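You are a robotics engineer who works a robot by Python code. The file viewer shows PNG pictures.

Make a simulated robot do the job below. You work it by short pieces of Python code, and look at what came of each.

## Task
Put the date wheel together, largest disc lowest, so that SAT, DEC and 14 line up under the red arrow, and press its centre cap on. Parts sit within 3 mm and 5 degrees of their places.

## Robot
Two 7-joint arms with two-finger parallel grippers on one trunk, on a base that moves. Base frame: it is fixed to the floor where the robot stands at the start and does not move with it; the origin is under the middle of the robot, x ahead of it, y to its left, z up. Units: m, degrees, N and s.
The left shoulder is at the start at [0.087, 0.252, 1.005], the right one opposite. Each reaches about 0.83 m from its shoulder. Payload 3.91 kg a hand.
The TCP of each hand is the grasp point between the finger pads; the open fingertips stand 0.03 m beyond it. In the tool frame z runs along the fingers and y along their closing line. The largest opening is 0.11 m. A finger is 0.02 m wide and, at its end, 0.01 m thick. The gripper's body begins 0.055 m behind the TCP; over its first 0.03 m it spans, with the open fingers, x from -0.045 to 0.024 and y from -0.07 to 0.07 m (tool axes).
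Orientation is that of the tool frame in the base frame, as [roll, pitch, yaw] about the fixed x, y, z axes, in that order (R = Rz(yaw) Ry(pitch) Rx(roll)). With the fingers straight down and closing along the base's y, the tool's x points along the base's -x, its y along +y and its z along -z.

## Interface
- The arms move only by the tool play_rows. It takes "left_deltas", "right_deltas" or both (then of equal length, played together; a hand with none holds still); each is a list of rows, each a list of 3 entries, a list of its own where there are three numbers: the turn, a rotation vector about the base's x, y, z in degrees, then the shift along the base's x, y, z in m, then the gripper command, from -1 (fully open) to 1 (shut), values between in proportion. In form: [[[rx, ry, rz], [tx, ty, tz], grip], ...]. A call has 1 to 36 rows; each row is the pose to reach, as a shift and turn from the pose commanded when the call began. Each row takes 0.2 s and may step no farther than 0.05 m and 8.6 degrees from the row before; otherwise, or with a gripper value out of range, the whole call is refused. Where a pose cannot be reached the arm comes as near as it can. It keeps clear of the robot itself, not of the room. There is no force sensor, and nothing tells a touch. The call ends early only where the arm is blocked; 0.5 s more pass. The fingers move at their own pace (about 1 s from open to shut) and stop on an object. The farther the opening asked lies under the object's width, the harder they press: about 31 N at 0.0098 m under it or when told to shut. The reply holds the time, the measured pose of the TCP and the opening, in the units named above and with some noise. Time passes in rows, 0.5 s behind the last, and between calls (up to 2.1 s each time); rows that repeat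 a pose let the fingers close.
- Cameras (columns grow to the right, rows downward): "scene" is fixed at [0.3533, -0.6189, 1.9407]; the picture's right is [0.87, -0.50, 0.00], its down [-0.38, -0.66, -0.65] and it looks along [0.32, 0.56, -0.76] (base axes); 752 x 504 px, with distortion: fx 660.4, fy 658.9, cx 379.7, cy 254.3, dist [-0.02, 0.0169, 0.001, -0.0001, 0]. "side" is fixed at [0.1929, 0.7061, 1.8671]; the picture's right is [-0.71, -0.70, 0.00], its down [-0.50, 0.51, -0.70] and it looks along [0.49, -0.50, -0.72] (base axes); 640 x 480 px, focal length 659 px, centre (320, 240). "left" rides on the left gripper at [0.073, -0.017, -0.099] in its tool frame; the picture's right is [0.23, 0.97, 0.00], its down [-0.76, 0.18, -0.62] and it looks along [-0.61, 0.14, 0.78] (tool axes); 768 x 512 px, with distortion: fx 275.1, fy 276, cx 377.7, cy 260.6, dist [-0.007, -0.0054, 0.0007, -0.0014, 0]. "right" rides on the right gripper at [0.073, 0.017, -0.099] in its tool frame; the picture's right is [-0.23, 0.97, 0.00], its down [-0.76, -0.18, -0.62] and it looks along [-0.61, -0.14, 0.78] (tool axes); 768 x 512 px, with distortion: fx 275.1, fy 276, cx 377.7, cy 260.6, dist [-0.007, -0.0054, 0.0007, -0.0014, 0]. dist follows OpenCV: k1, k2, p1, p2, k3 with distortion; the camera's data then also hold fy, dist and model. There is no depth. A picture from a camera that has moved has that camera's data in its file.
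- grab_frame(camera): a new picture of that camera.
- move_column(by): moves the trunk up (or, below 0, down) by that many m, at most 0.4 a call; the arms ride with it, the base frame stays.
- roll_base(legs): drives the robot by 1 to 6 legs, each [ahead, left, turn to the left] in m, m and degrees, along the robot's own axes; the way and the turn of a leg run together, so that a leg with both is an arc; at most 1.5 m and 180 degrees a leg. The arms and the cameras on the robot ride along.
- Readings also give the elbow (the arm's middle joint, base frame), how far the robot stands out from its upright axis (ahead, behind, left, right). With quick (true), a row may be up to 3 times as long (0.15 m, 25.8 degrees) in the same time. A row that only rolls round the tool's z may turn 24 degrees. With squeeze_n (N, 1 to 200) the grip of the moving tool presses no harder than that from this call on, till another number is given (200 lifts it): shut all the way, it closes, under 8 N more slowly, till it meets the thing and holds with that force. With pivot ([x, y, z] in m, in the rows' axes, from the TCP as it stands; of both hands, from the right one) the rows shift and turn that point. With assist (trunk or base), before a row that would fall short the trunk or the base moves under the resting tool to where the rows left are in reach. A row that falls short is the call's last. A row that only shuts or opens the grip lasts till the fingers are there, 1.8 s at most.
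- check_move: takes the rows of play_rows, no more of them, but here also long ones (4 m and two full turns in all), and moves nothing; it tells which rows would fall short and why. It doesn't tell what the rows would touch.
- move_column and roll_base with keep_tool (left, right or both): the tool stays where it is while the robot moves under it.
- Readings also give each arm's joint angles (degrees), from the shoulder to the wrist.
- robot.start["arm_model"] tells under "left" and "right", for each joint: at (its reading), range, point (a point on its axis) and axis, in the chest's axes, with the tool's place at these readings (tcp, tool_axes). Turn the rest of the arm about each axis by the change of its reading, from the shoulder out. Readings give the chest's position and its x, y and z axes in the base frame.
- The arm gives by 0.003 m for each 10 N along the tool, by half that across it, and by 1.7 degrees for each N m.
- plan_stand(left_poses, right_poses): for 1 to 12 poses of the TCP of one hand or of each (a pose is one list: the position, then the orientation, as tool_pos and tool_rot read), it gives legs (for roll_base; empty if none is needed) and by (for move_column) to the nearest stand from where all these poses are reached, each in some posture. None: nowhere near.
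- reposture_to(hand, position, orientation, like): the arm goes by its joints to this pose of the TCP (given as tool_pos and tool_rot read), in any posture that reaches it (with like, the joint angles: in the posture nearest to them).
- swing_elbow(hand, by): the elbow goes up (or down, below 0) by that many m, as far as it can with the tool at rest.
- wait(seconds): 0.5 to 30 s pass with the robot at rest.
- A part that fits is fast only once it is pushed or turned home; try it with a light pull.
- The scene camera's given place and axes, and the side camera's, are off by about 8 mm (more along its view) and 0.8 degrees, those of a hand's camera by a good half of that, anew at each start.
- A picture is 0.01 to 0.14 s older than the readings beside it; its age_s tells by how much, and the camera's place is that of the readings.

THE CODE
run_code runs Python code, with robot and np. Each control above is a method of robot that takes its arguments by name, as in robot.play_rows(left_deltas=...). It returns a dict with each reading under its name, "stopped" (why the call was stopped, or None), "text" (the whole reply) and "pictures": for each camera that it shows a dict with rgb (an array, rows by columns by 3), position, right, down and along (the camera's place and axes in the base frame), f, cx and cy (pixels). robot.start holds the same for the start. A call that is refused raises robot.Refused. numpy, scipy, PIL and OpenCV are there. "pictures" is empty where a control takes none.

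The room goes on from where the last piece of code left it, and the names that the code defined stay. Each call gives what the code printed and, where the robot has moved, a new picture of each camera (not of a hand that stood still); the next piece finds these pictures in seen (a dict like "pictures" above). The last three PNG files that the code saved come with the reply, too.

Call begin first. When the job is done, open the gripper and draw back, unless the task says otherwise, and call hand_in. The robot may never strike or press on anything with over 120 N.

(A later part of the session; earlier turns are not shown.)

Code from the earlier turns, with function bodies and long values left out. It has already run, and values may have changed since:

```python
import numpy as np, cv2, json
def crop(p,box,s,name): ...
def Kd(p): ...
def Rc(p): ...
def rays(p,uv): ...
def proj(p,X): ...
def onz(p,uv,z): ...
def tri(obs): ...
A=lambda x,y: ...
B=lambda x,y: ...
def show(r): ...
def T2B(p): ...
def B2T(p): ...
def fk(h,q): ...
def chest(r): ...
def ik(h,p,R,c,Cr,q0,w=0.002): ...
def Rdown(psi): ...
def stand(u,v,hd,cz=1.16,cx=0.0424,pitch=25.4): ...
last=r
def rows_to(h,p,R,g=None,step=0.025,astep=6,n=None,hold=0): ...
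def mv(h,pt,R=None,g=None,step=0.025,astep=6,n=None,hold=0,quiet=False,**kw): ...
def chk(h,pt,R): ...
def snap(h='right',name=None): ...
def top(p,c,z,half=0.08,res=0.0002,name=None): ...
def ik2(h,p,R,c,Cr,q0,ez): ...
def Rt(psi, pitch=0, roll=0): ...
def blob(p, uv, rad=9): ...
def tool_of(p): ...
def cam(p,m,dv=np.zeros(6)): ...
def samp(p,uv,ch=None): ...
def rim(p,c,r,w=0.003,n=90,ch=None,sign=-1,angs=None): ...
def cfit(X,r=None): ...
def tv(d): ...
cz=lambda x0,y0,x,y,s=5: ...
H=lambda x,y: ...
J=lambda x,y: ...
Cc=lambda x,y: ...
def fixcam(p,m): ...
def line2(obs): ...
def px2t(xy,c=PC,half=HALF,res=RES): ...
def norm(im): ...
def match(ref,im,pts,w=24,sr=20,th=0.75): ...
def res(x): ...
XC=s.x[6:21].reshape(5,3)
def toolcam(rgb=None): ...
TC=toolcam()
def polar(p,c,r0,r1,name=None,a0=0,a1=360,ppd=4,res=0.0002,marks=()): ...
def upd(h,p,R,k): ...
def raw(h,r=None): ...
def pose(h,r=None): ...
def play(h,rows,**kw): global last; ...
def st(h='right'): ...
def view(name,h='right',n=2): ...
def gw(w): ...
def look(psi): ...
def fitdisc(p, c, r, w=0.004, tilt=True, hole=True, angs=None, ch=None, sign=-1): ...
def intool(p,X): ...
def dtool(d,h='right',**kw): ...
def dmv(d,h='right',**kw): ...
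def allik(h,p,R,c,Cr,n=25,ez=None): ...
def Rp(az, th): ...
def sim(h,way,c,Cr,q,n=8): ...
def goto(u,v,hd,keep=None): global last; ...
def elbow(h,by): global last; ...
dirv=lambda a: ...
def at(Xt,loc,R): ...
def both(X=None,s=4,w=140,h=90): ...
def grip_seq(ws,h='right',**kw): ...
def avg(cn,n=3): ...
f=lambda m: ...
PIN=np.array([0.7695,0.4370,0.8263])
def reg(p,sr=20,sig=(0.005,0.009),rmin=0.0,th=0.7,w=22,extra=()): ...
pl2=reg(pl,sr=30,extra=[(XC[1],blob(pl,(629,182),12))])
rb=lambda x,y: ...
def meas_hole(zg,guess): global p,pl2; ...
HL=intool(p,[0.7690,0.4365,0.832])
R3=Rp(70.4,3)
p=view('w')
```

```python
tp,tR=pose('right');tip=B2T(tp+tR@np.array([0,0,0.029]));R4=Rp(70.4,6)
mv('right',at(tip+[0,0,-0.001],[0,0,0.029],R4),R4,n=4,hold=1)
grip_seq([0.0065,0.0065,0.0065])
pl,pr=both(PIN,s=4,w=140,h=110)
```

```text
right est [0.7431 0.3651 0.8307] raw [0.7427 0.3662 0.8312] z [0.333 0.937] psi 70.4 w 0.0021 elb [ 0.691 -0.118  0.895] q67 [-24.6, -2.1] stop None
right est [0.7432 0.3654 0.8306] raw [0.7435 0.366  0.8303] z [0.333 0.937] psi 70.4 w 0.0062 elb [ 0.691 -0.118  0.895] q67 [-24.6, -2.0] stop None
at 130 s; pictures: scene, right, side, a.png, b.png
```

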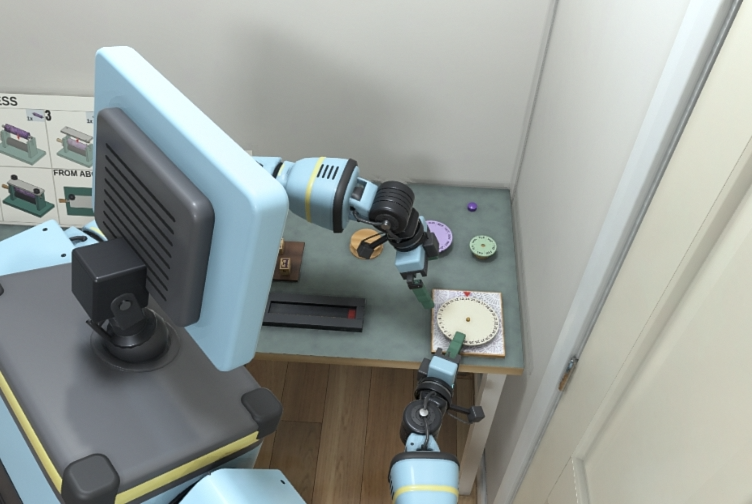

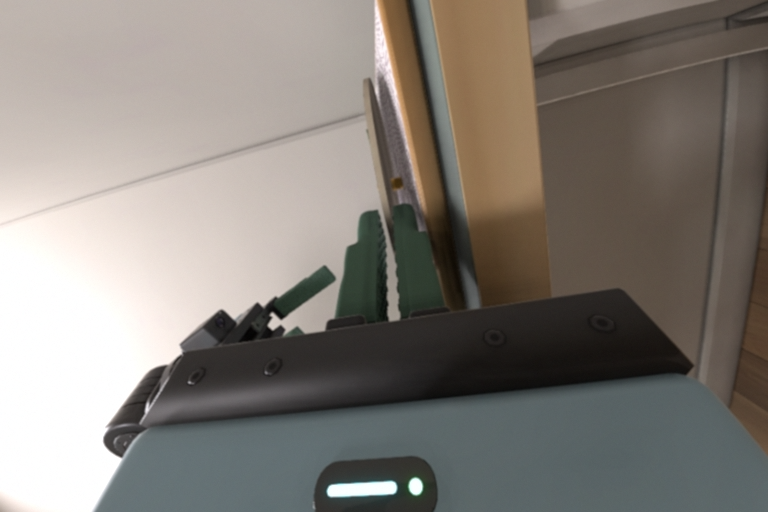

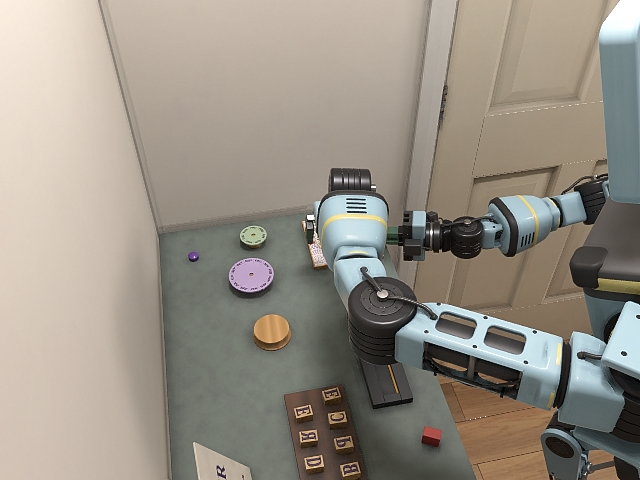

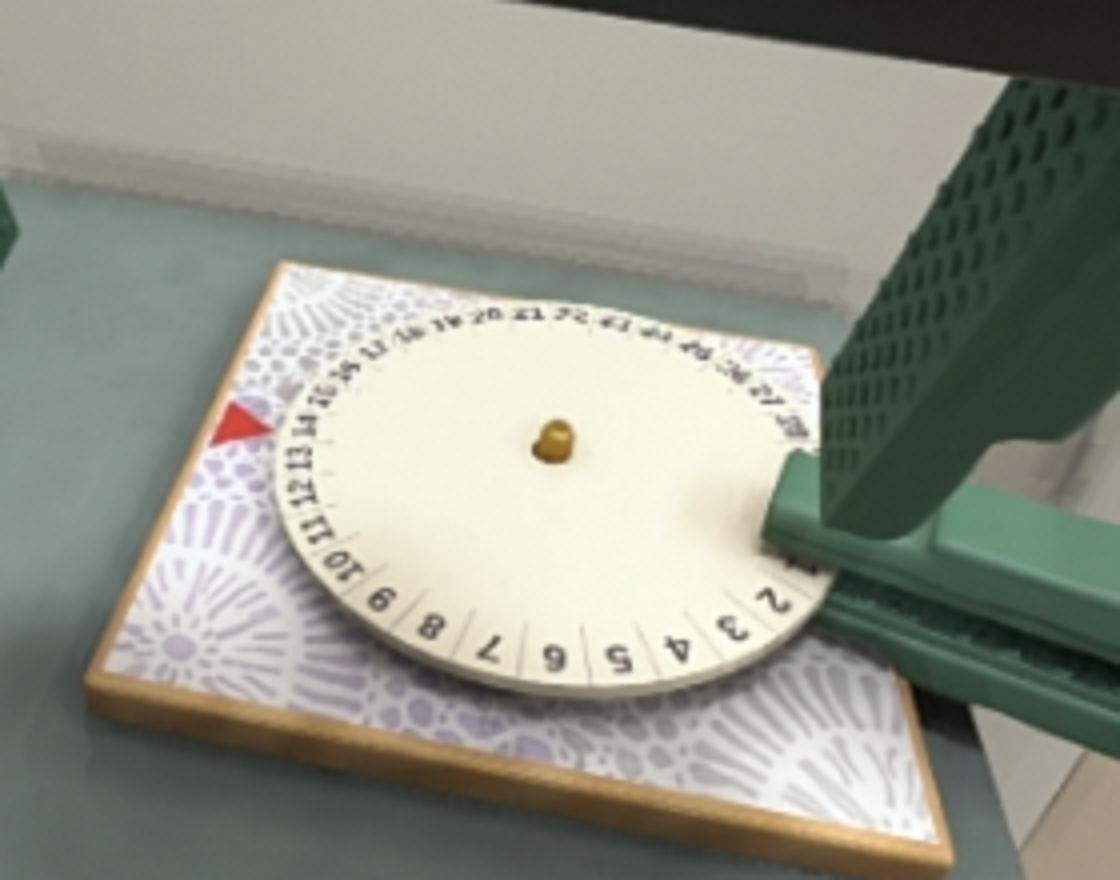

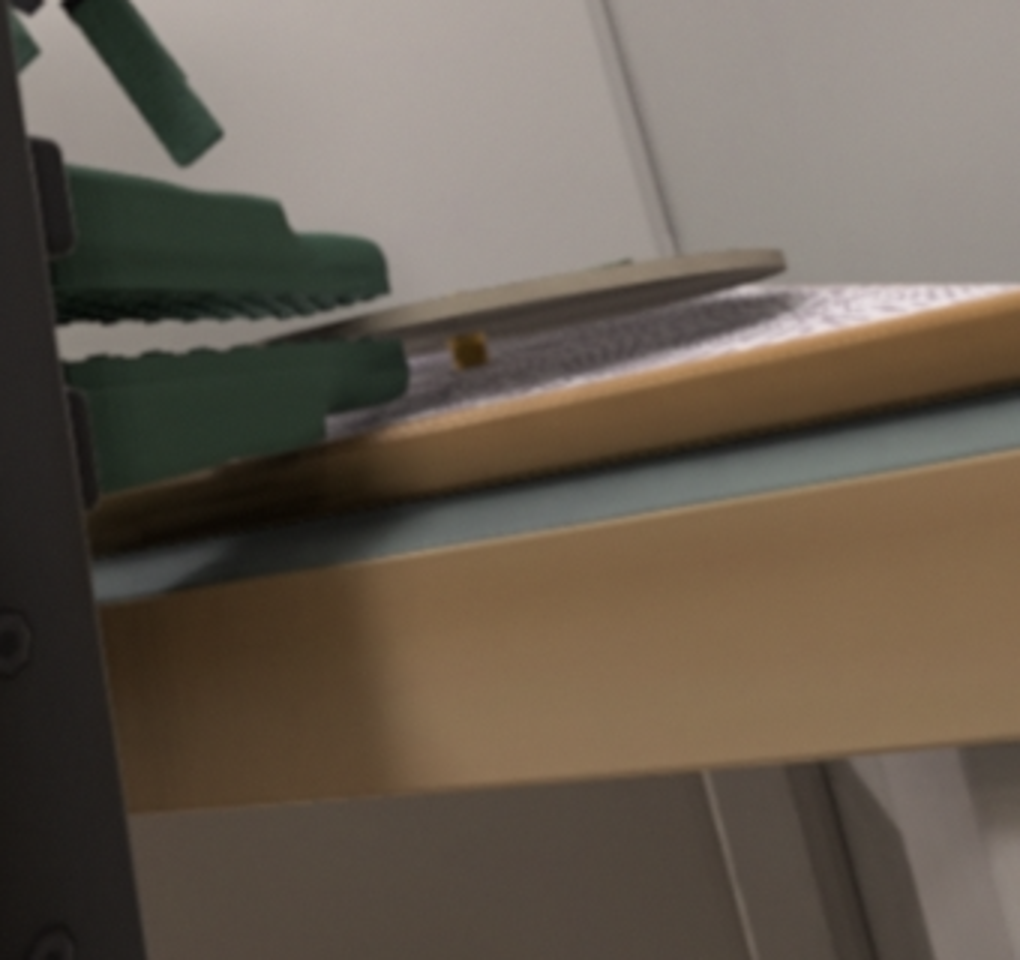

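```python
dmv(np.r_[-0.002*dirv(70.4)[:2],0.001],n=2)
dmv(-0.022*dirv(70.4),n=14,hold=2)
pl,pr=both(PIN,s=4,w=140,h=110)
pl=avg('left');pl2=reg(pl,sr=30,extra=[(XC[1],blob(pl,(629,182),12))])
polar(pl2,[*PIN[:2],0.8133],0.045,0.075,'c.png',marks=[90.4]);
```

```text
right est [0.7425 0.3637 0.8319] raw [0.7426 0.3643 0.833 ] z [0.333 0.937] psi 70.4 w 0.0062 elb [ 0.689 -0.116  0.898] q67 [-24.9, -2.2] stop None
right est [0.7352 0.3425 0.832 ] raw [0.7351 0.3412 0.8323] z [0.333 0.937] psi 70.4 w 0.0062 elb [ 0.691 -0.14   0.901] q67 [-26.9, -1.4] stop None
reg 34 [ 2.3 -2.3 -1.5  6.1  4.   7.6] 0.17
at 134 s; pictures: scene, right, side, a.png, b.png, c.png
```

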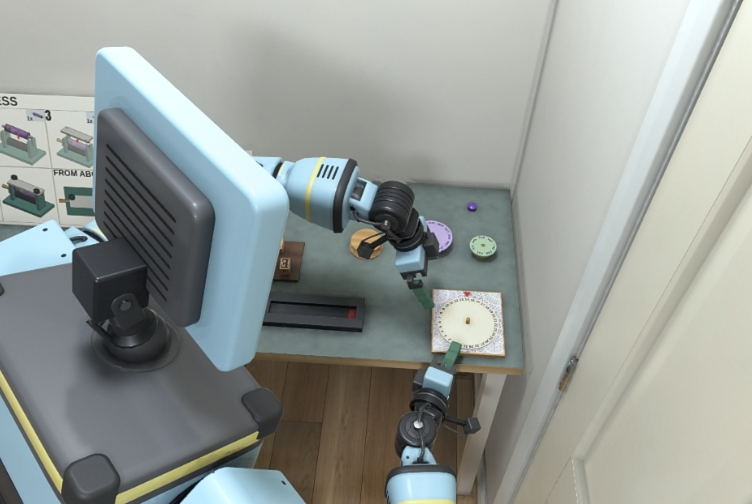

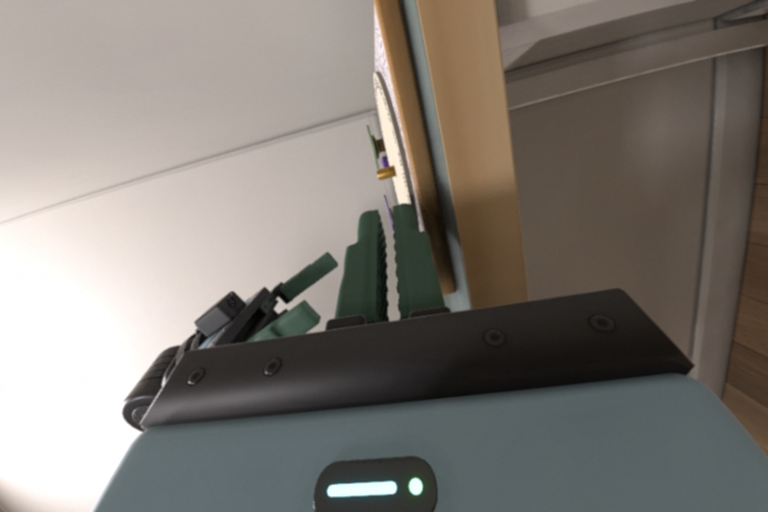

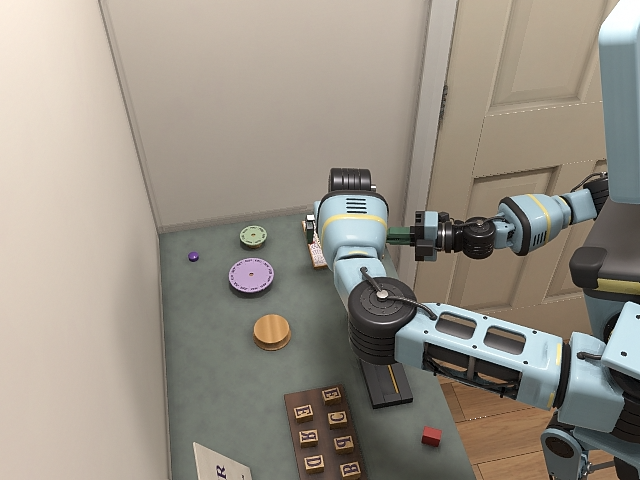

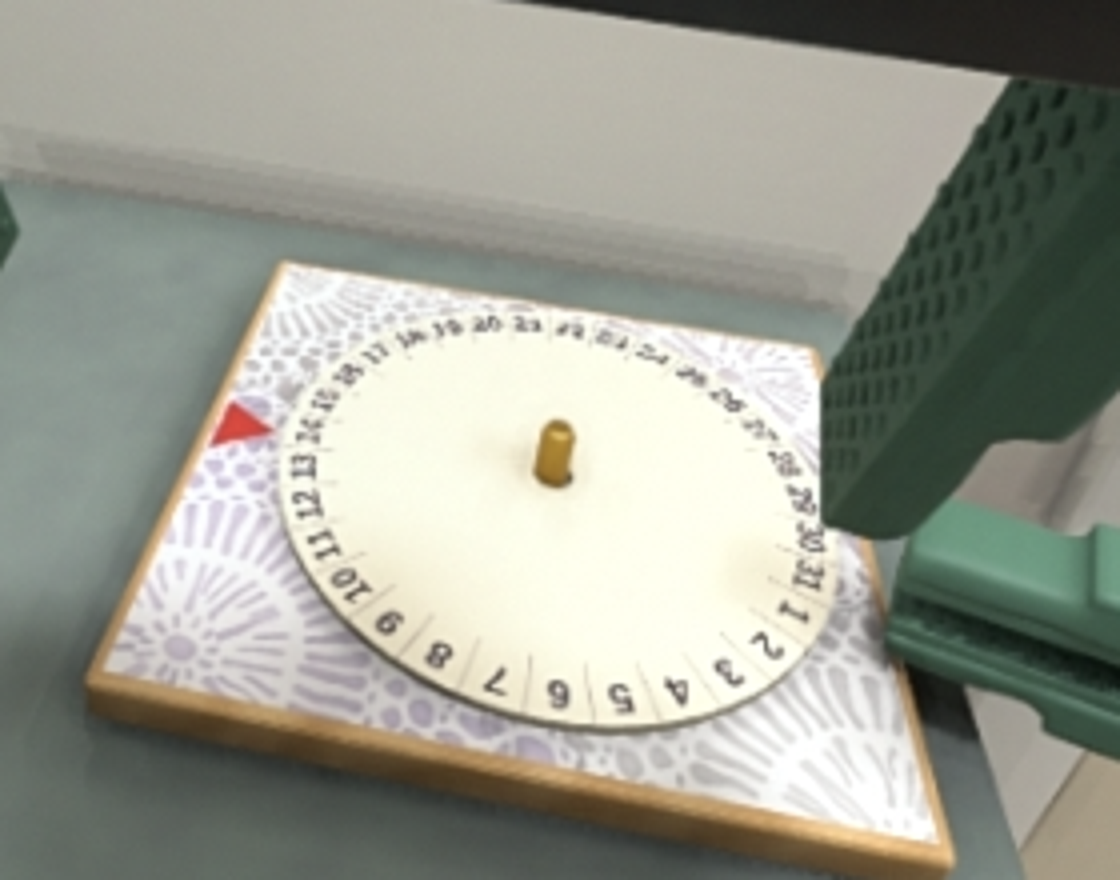

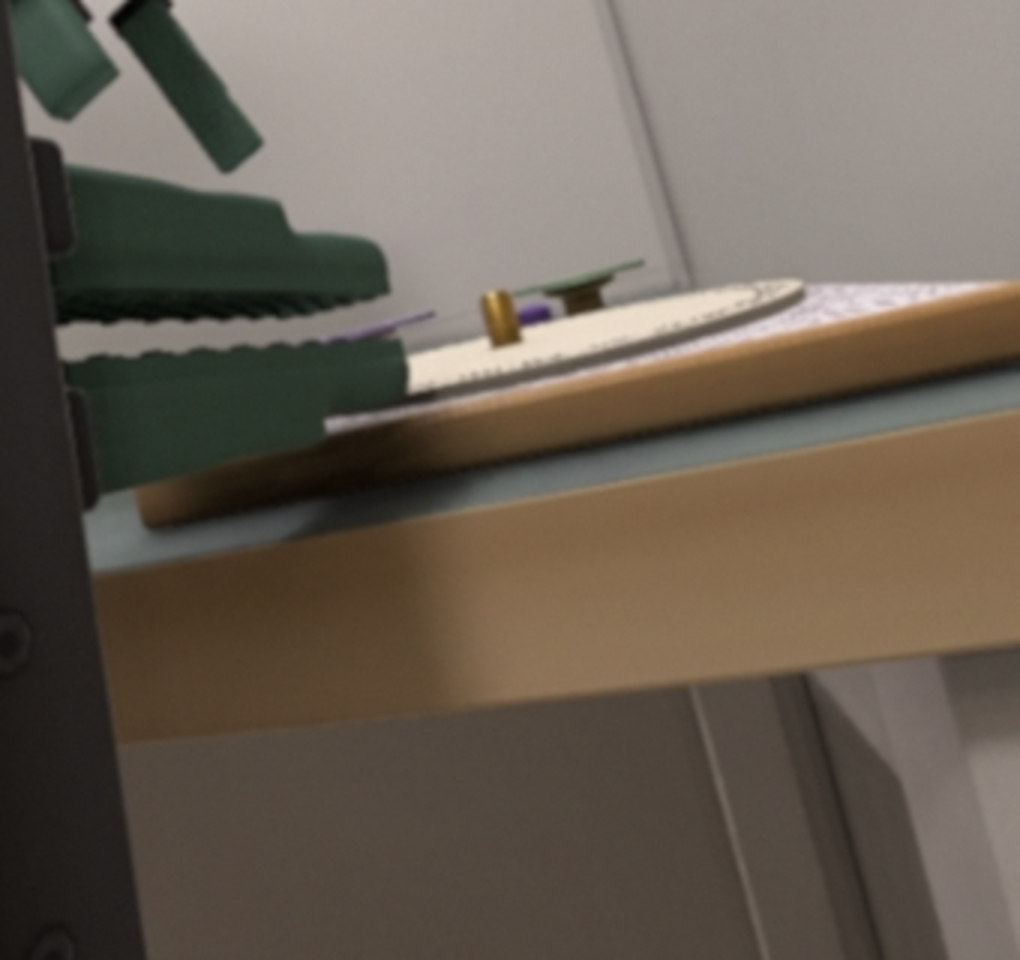

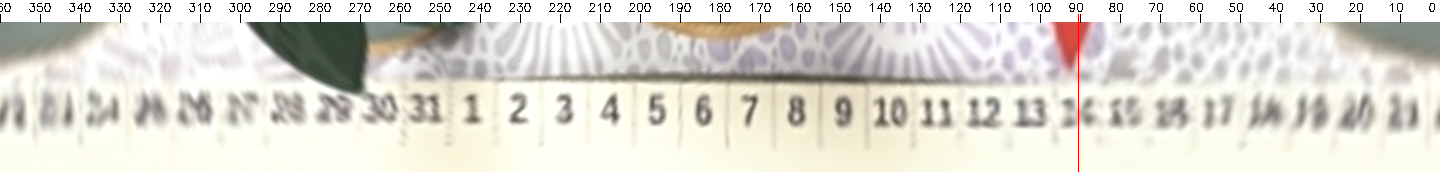

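```python
mv('left',[0.58,0.49,1.0],Rt(-88,22))
mv('left',[0.40,0.52,1.08],Rt(-55,15))
dmv([-0.003,-0.008,0.03],step=0.01)
mv('right',[0.73,0.36,0.92],Rp(75,6),step=0.02)
mv('right',[0.687,0.464,0.93],Rp(100,8),step=0.02,astep=4);print(last['right_joint angles'])
goto(0.20,0.02,-20,'both');print(last['right_joint angles'])
mv('right',[0.61,0.565,0.96],Rp(135,15),step=0.02,astep=4);print(last['right_joint angles'])
mv('left',[0.15,0.56,1.22],Rt(-20,5))
```

```text
left est [0.5794 0.4903 1.0002] raw [0.5789 0.4906 1.0004] z [0.375 0.012] psi -88.1 w 0.11 elb [0.207 0.54  1.167] q67 [70.8, -161.4] stop None
left est [0.4004 0.5193 1.0793] raw [0.4008 0.5186 1.0786] z [0.211 0.152] psi -55.0 w 0.11 elb [0.063 0.545 1.203] q67 [90.4, -129.7] stop None
right est [0.7318 0.3341 0.8616] raw [0.7307 0.333  0.8605] z [0.333 0.937] psi 70.4 w 0.0062 elb [ 0.706 -0.148  0.918] q67 [-31.1, -5.3] stop None
right est [0.7299 0.3601 0.9204] raw [0.7298 0.3602 0.9208] z [0.257 0.961] psi 75.0 w 0.0062 elb [ 0.741 -0.123  0.953] q67 [-31.0, -12.2] stop None
right est [0.6878 0.4643 0.9298] raw [0.6885 0.4646 0.9296] z [-0.175  0.975] psi -259.8 w 0.0062 elb [ 0.752 -0.023  1.011] q67 [-0.8, -14.8] stop None
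[88.2, 26.2, -82.2, 82.4, -8.8, -0.8, -14.8]
[-0.011197432823969185, 0.0550065483597452, 25.1]
[0.2    0.0188 0.    ] -20.099999999999994 None
right est [0.6894 0.4654 0.9309] raw [0.6894 0.4654 0.9309] z [-0.177  0.974] psi -259.7 w 0.0062 elb [ 0.76  -0.022  1.013] q67 [-1.9, -12.8] stop None
left est [0.4018 0.52   1.0793] raw [0.4018 0.52   1.0793] z [0.21  0.149] psi -55.0 w 0.11 elb [0.058 0.48  1.22 ] q67 [85.3, -141.6] stop None
[52.0, 64.4, -44.4, 105.1, -13.3, -1.9, -12.8]
right est [0.6097 0.5648 0.9595] raw [0.6094 0.5646 0.959 ] z [-0.684  0.682] psi -225.0 w 0.0062 elb [0.748 0.132 1.071] q67 [37.1, 1.7] stop None
[96.4, 47.9, -83.7, 74.8, -20.6, 37.1, 1.7]
left est [0.1495 0.5592 1.2201] raw [0.149  0.5583 1.2202] z [0.031 0.081] psi -19.9 w 0.11 elb [-0.125  0.446  1.29 ] q67 [107.5, -125.6] stop None
at 151 s; pictures: scene, right, left, side
```

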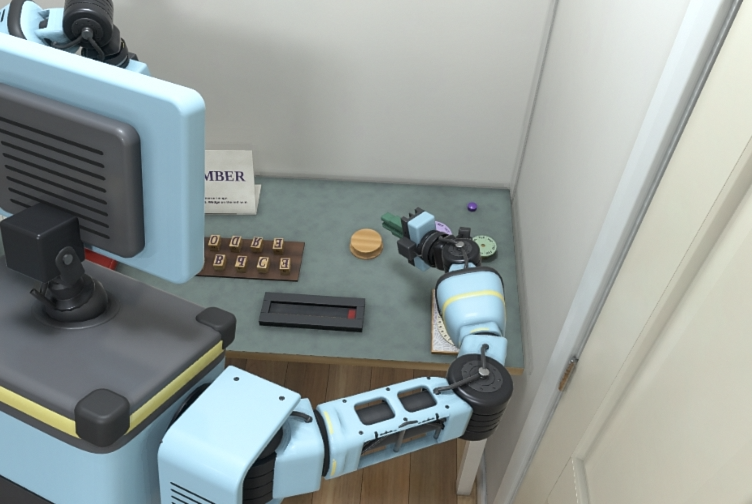

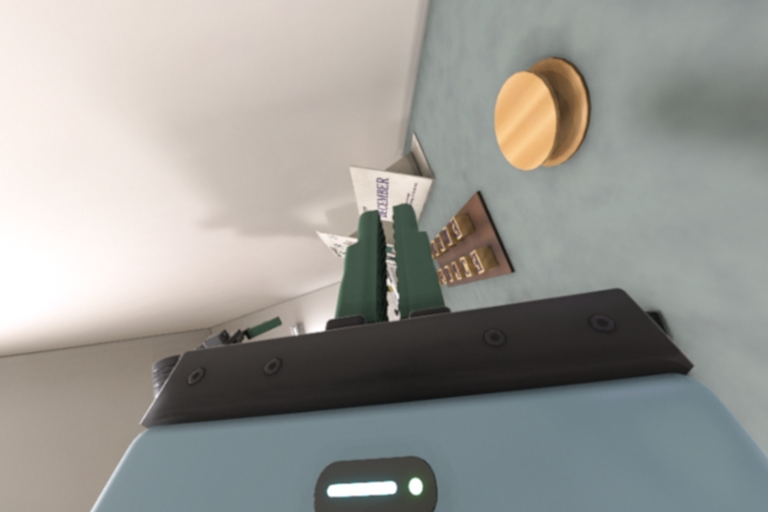

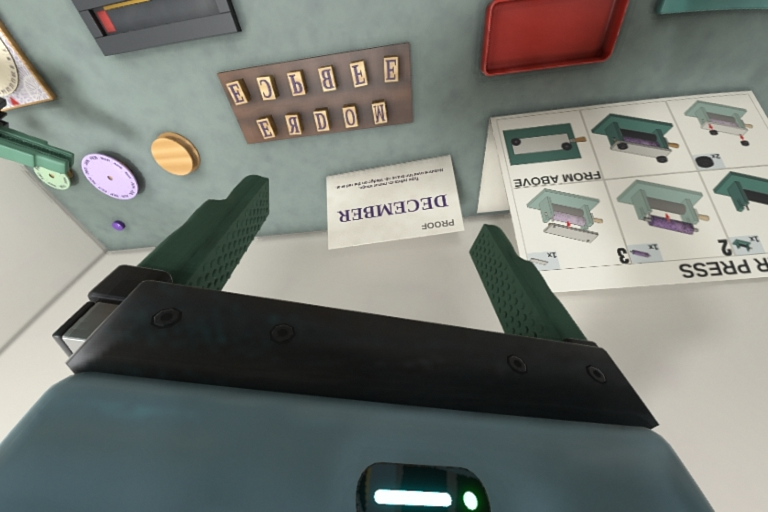

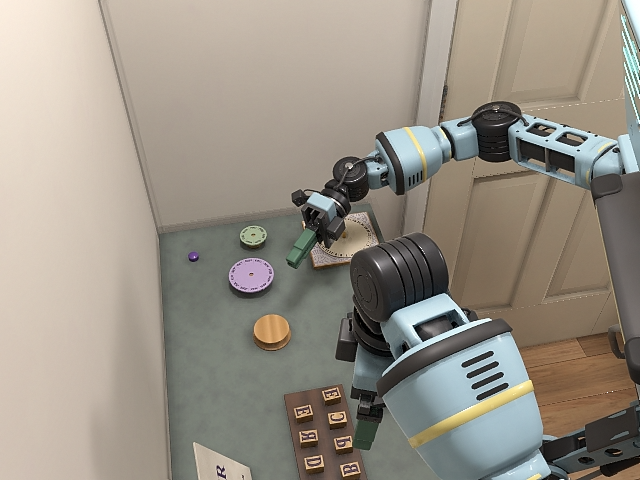

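```python
mv('right',[0.59,0.57,0.96],Rp(135,55),astep=5,g=-1)
mv('right',[0.58,0.56,0.96],Rt(-208),astep=5);print(last['right_joint angles'])
goto(0.20,0.06,15,'right');print(last['right_joint angles'])
PSI=-208
mv('right',[*XC[1][:2],0.88],Rt(PSI),hold=2)
p=view('x');RM=0.0468
x=fitdisc(p,XC[1],RM);print(x,intool(p,x[0][:3]))
polar(p,np.r_[x[0][:3]],0.030,0.05,'a.png');
```

```text
right est [0.5902 0.5697 0.9597] raw [0.5908 0.5689 0.9588] z [-0.404  0.405] psi -225.0 w 0.1101 elb [0.711 0.199 1.205] q67 [43.5, 45.0] stop None
right est [0.5799 0.56   0.9599] raw [0.5796 0.5601 0.9598] z [-0.  0.] psi -208.0 w 0.1101 elb [0.634 0.265 1.226] q67 [73.1, 43.0] stop None
[132.7, 16.8, -125.1, 61.3, -60.1, 73.1, 43.0]
[0.04117549542899852, 0.0017355890590482297, 35.099999999999994]
[0.1912 0.0633 0.    ] 14.699999999999989 None
right est [0.5849 0.5563 0.9613] raw [0.5849 0.5563 0.9613] z [0.002 0.001] psi -208.7 w 0.1101 elb [0.742 0.293 1.144] q67 [91.4, 65.1] stop None
left est [-0.1484  0.4769  1.2197] raw [-0.1484  0.4769  1.2197] z [-0.016  0.084] psi 14.6 w 0.11 elb [-0.311  0.231  1.288] q67 [107.8, -125.7] stop None
[168.3, 91.4, -141.7, 112.6, -90.8, 91.4, 65.1]
right est [0.6899 0.6553 0.8805] raw [0.691  0.6554 0.881 ] z [0.    0.001] psi -208.0 w 0.1101 elb [0.712 0.36  1.156] q67 [72.7, 37.8] stop None
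(array([ 0.6902,  0.6537,  0.8226, -0.0032, -0.0161]), np.float64(0.550202861012046), 90) [-0.0018  0.0015  0.0577]
at 163 s; pictures: scene, right, left, side, a.png
```

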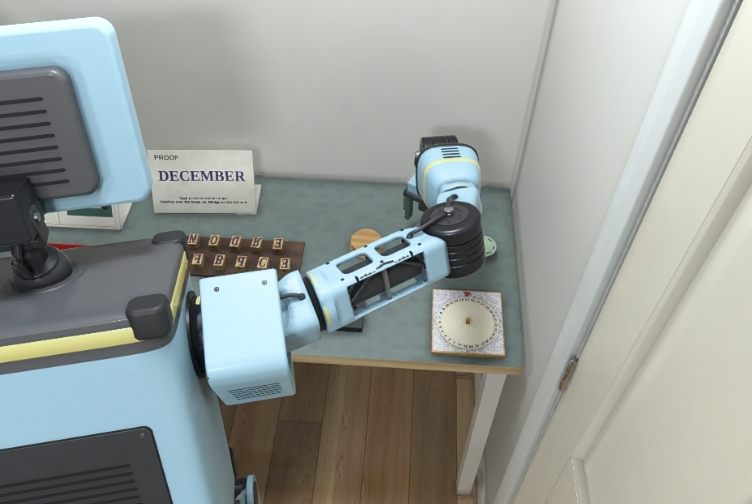

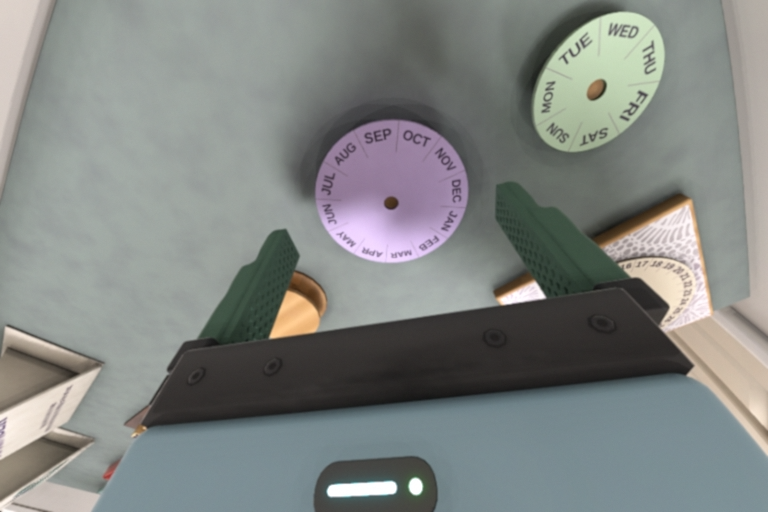

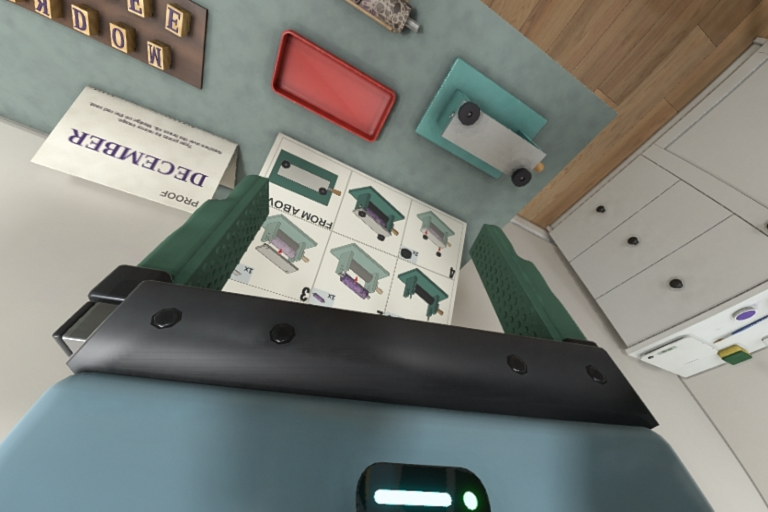

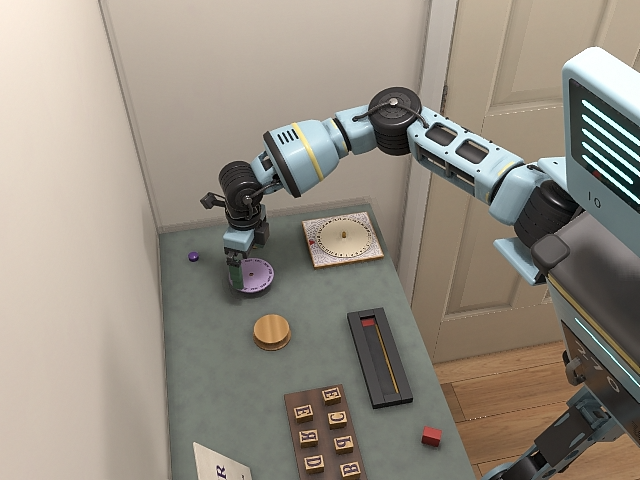

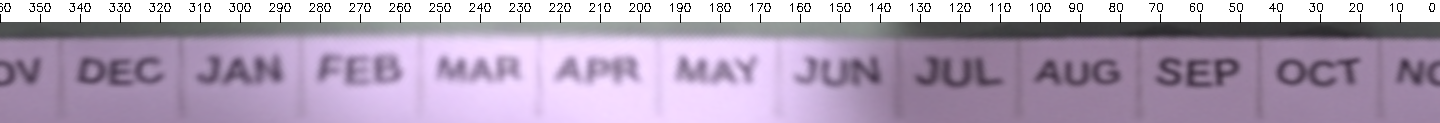

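```python
print(last['right_joint angles'])
RM=0.0460
cM=B2T(onz(p,blob(p,(391,203),14),0.8256))[0];print(cM,fitdisc(p,cM,RM))
mv('right',[*cM[:2],0.849],Rt(PSI),step=0.006,hold=2)
p=view('x');x=fitdisc(p,cM,RM);print(x,intool(p,x[0][:3]))
h=B2T(onz(p,blob(p,proj(p,T2B(cM))[0],16),0.8256))[0];print(h,intool(p,h))
crop(p,(220,120,560,320),3.5,'a.png')
```

```text
[132.3, 77.1, -124.9, 74.6, -81.3, 72.7, 37.8]
[0.6911 0.6549 0.8256] (array([ 0.691 ,  0.6548,  0.8253, -0.0033, -0.0161]), np.float64(0.52336805521188), 90)
right est [0.6908 0.6545 0.8488] raw [0.69   0.6533 0.8481] z [0.    0.001] psi -208.0 w 0.1101 elb [0.711 0.361 1.145] q67 [68.4, 37.7] stop None
(array([ 0.6905,  0.6586,  0.8274, -0.0055, -0.0101]), np.float64(0.6625792079319182), 85) [ 0.0039 -0.0021  0.0209]
[0.6897 0.6576 0.8256] [ 0.0026 -0.0024  0.0228]
at 164 s; pictures: scene, right, side, a.png
```

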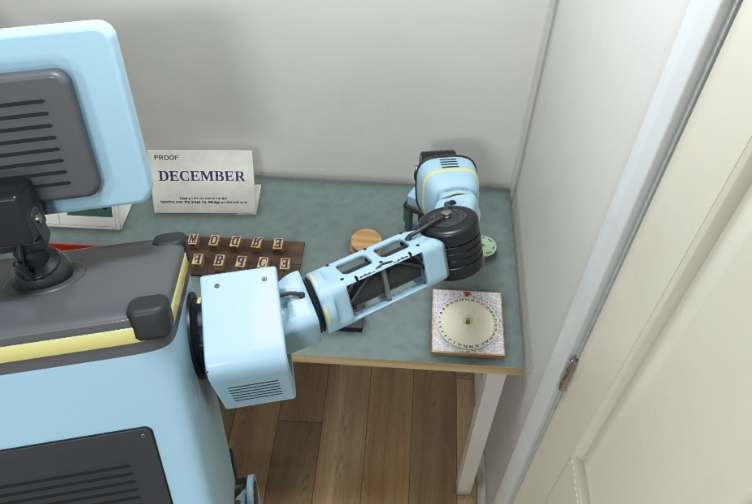

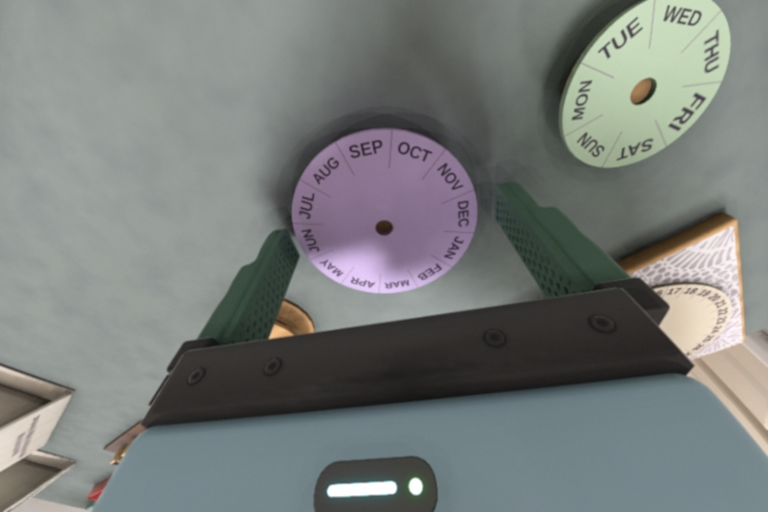

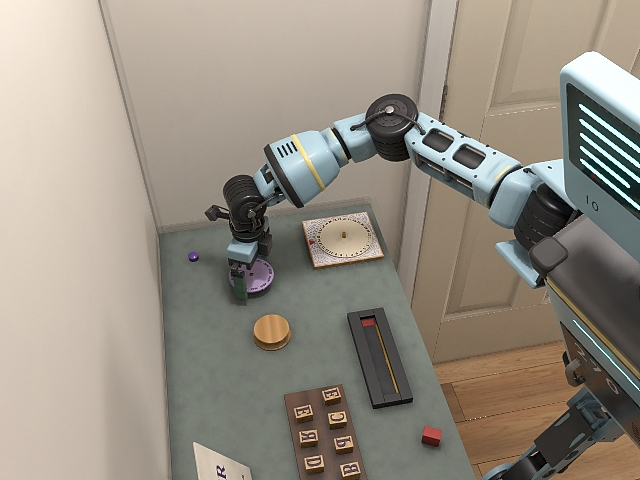

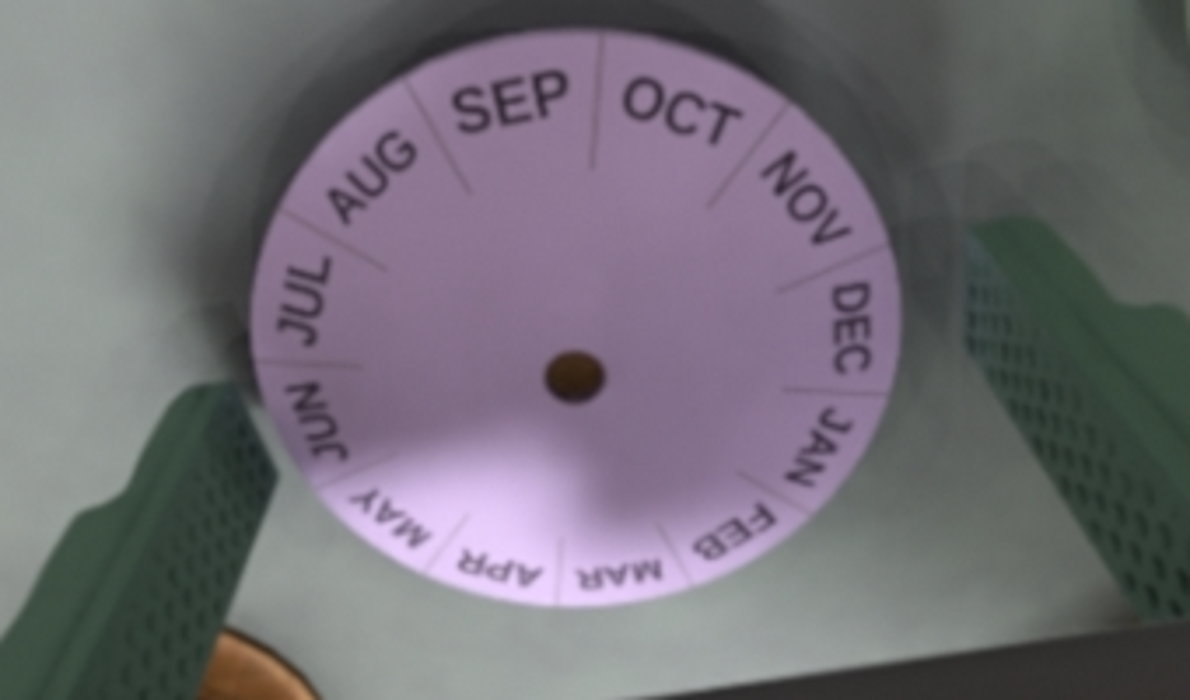

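```python
def dm(r,c,zt,name='x',rad=16,**kw):
    global p
    p=view(name);x=fitdisc(p,c,r,**kw);h=B2T(onz(p,blob(p,proj(p,T2B(x[0][:3]))[0],rad),zt))[0]
    print('fit',x[0],round(x[1],2),'tool',intool(p,x[0][:3]),'| hole',h,'tool',intool(p,h));return x[0]
dm(RM,cM,0.8256)
dtool([0.002,-0.0022,0],n=2,hold=2)
x=dm(RM,cM,0.8256)
```

```text
fit [ 0.6903  0.6585  0.8272 -0.0053 -0.0097] 0.6 tool [ 0.0039 -0.0021  0.0209] | hole [0.6896 0.6576 0.8256] tool [ 0.0028 -0.0023  0.0225]
right est [0.6894 0.6566 0.8482] raw [0.6897 0.6561 0.8483] z [0.    0.003] psi -208.2 w 0.1101 elb [0.706 0.366 1.145] q67 [68.4, 37.3] stop None
fit [ 0.6902  0.6577  0.827  -0.0052 -0.0092] 0.63 tool [ 0.0011 -0.0001  0.0208] | hole [0.6895 0.6569 0.8256] tool [ 0.     -0.0003  0.0222]
at 165 s; pictures: scene, right, side
```

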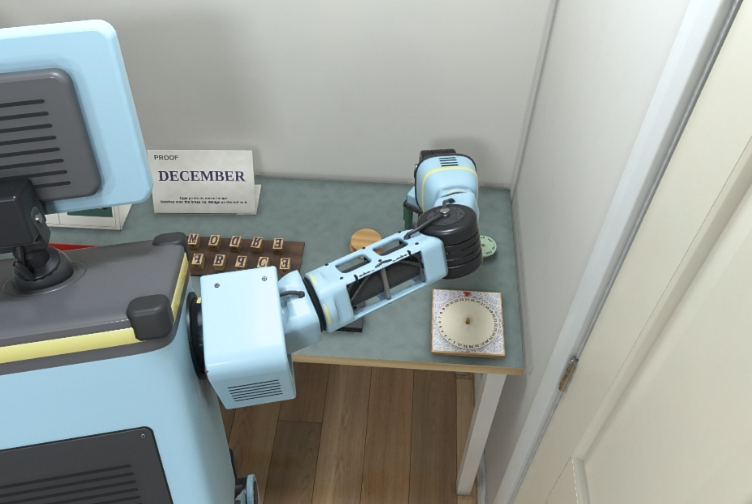

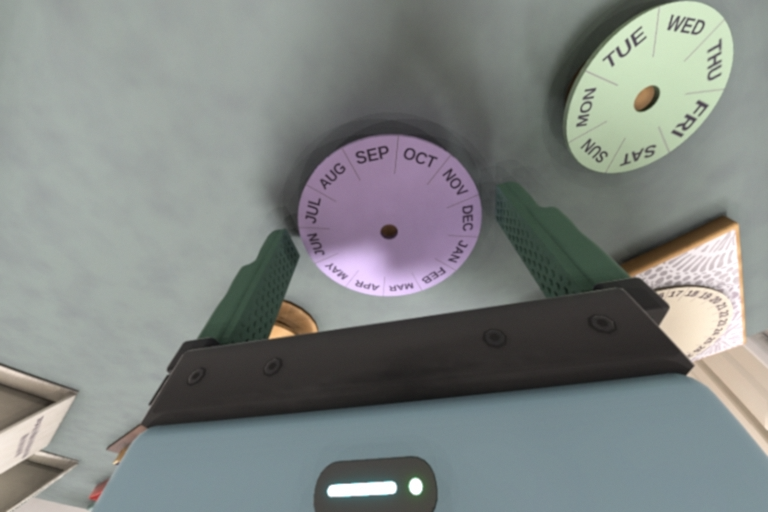

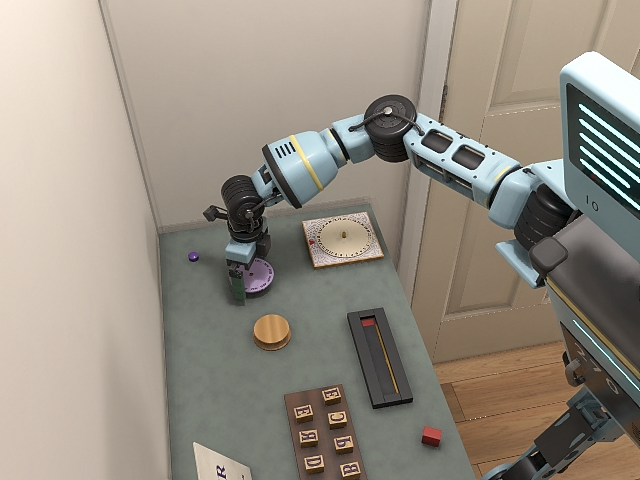

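```python
RM=0.0465
dmv([0,0,0.001],n=1,hold=1)
grip_seq([0.104,0.099,0.095,0.091,0.087,0.085,0.085,0.085],squeeze_n=18)
x=dm(RM,x[:3],0.8256,angs=np.r_[0:120:3,185:300:3])
dmv([0,0,0.015],step=0.003,hold=2)
x=dm(RM,x[:3]+[0,0,0.015],0.8406,angs=np.r_[0:120:3,185:300:3])
crop(p,(220,120,560,320),3.5,'a.png')
```

```text
right est [0.6898 0.6566 0.8488] raw [0.69   0.6564 0.8487] z [0.001 0.003] psi -208.2 w 0.1101 elb [0.706 0.366 1.145] q67 [68.5, 37.3] stop None
right est [0.6895 0.6566 0.8491] raw [0.6885 0.6565 0.8502] z [0.001 0.001] psi -208.1 w 0.0931 elb [0.704 0.369 1.145] q67 [69.0, 36.8] stop None
fit [ 0.6902  0.6576  0.8255 -0.0052 -0.0089] 0.7 tool [ 0.0008 -0.      0.0234] | hole [0.69   0.6574 0.8256] tool [ 0.0006 -0.0001  0.0233]
right est [0.6896 0.6572 0.8639] raw [0.6891 0.658  0.8642] z [ 0.003 -0.002] psi -207.9 w 0.0931 elb [0.707 0.365 1.146] q67 [71.5, 37.2] stop None
fit [ 0.6899  0.658   0.8397 -0.0089 -0.0133] 0.77 tool [ 0.0008 -0.      0.0236] | hole [0.6901 0.6583 0.8406] tool [0.0011 0.     0.0228]
at 170 s; pictures: scene, right, side, a.png
```

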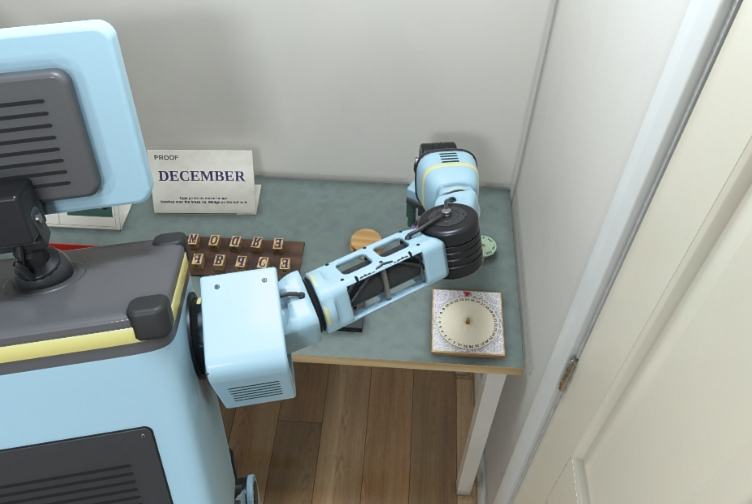

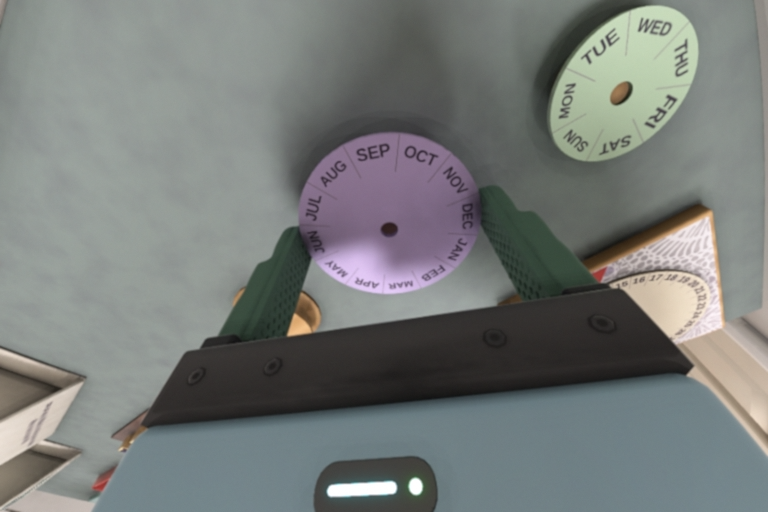

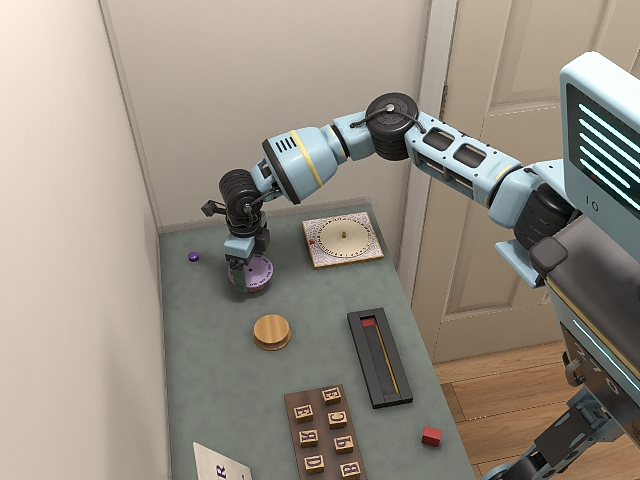

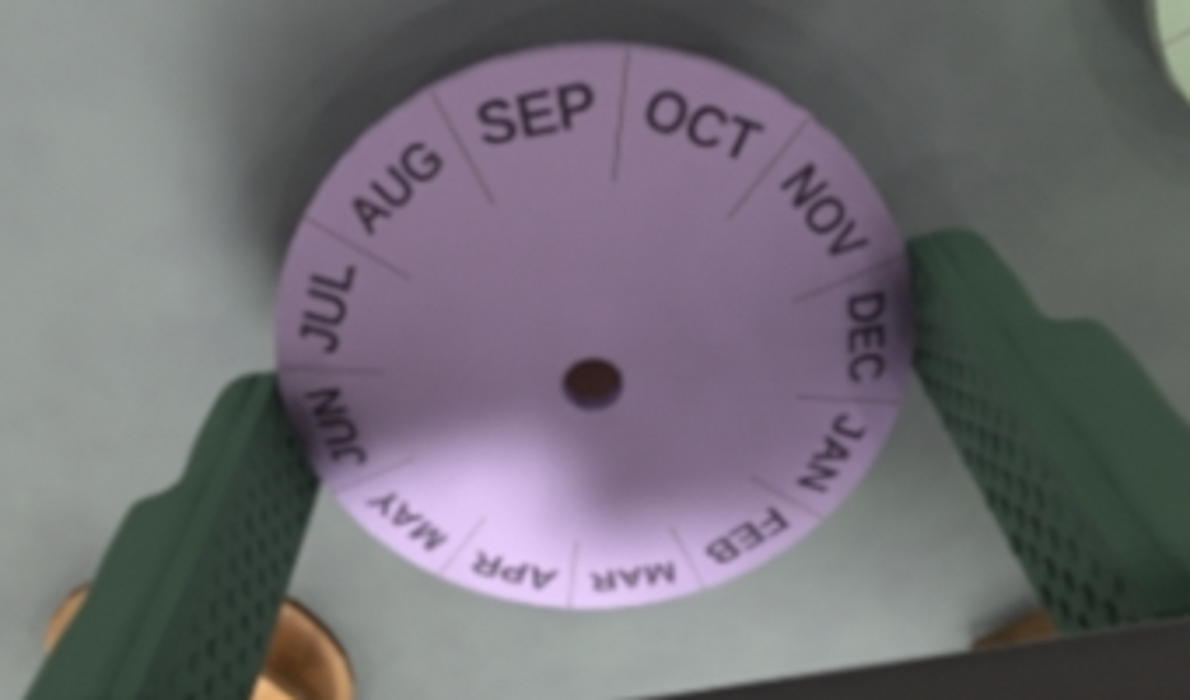

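```python
HLm=np.array([0.0008,0,0.0235])
dmv([0,0,0.025],step=0.008)
chk('right',[0.72,0.52,0.89],Rt(-88))
mv('right',[0.72,0.52,0.89],Rt(-87.7),step=0.012,astep=6);print(last['right_joint angles'])
mv('right',at([*PIN[:2],0.842],HLm,Rt(-87.7)),Rt(-87.7),step=0.012,hold=2);print(last['right_joint angles'])
def held(r,HL_,angs,r0,r1,rad=16):
    global p,pq
    p=view('x',n=3);pq=reg(p,sr=24,rmin=0.069,w=16,sig=(0.0015,0.002),th=0.75)
    c=B2T(pq['position']+Rc(pq)@Rc(TC).T@(HL_-TC['position']))
    x=fitdisc(pq,c,r,angs=angs)[0];print('disc',x,'off pin',(x[:2]-PIN[:2])*1000,'in tool',TC['position']+Rc(TC)@Rc(pq).T@(T2B(x[:3])-pq['position']))
    polar(pq,x[:3],r0,r1,'b.png',marks=[90.4]);crop(p,(220,60,560,320),3.5,'a.png');return x
x=held(RM,HLm,np.r_[120:240:3,-55:60:3],0.028,0.05)
```

```text
right est [0.6896 0.657  0.8886] raw [0.6898 0.6561 0.8891] z [ 0.003 -0.004] psi -207.9 w 0.0931 elb [0.711 0.358 1.154] q67 [75.7, 37.7] stop None
every row is in reach
right est [0.7196 0.5198 0.8903] raw [0.7191 0.5196 0.8906] z [-0.002 -0.002] psi -87.7 w 0.0931 elb [0.761 0.216 1.116] q67 [83.5, -79.7] stop None
[129.2, 104.5, -110.1, 101.8, -94.5, 83.5, -79.7]
right est [0.7699 0.4367 0.8661] raw [0.7694 0.4363 0.8667] z [-0.002 -0.003] psi -87.7 w 0.0931 elb [0.753 0.131 1.097] q67 [83.8, -90.1] stop None
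[131.6, 119.7, -112.6, 105.2, -99.6, 83.8, -90.1]
reg 25 [-0.3 -0.7  0.3  0.4 -1.3 -0.9] 0.24
disc [ 0.7697  0.436   0.8422 -0.0007 -0.0068] off pin [ 0.231  -1.0469] in tool [ 0.0002 -0.      0.0236]
at 178 s; pictures: scene, right, side, b.png, a.png
```

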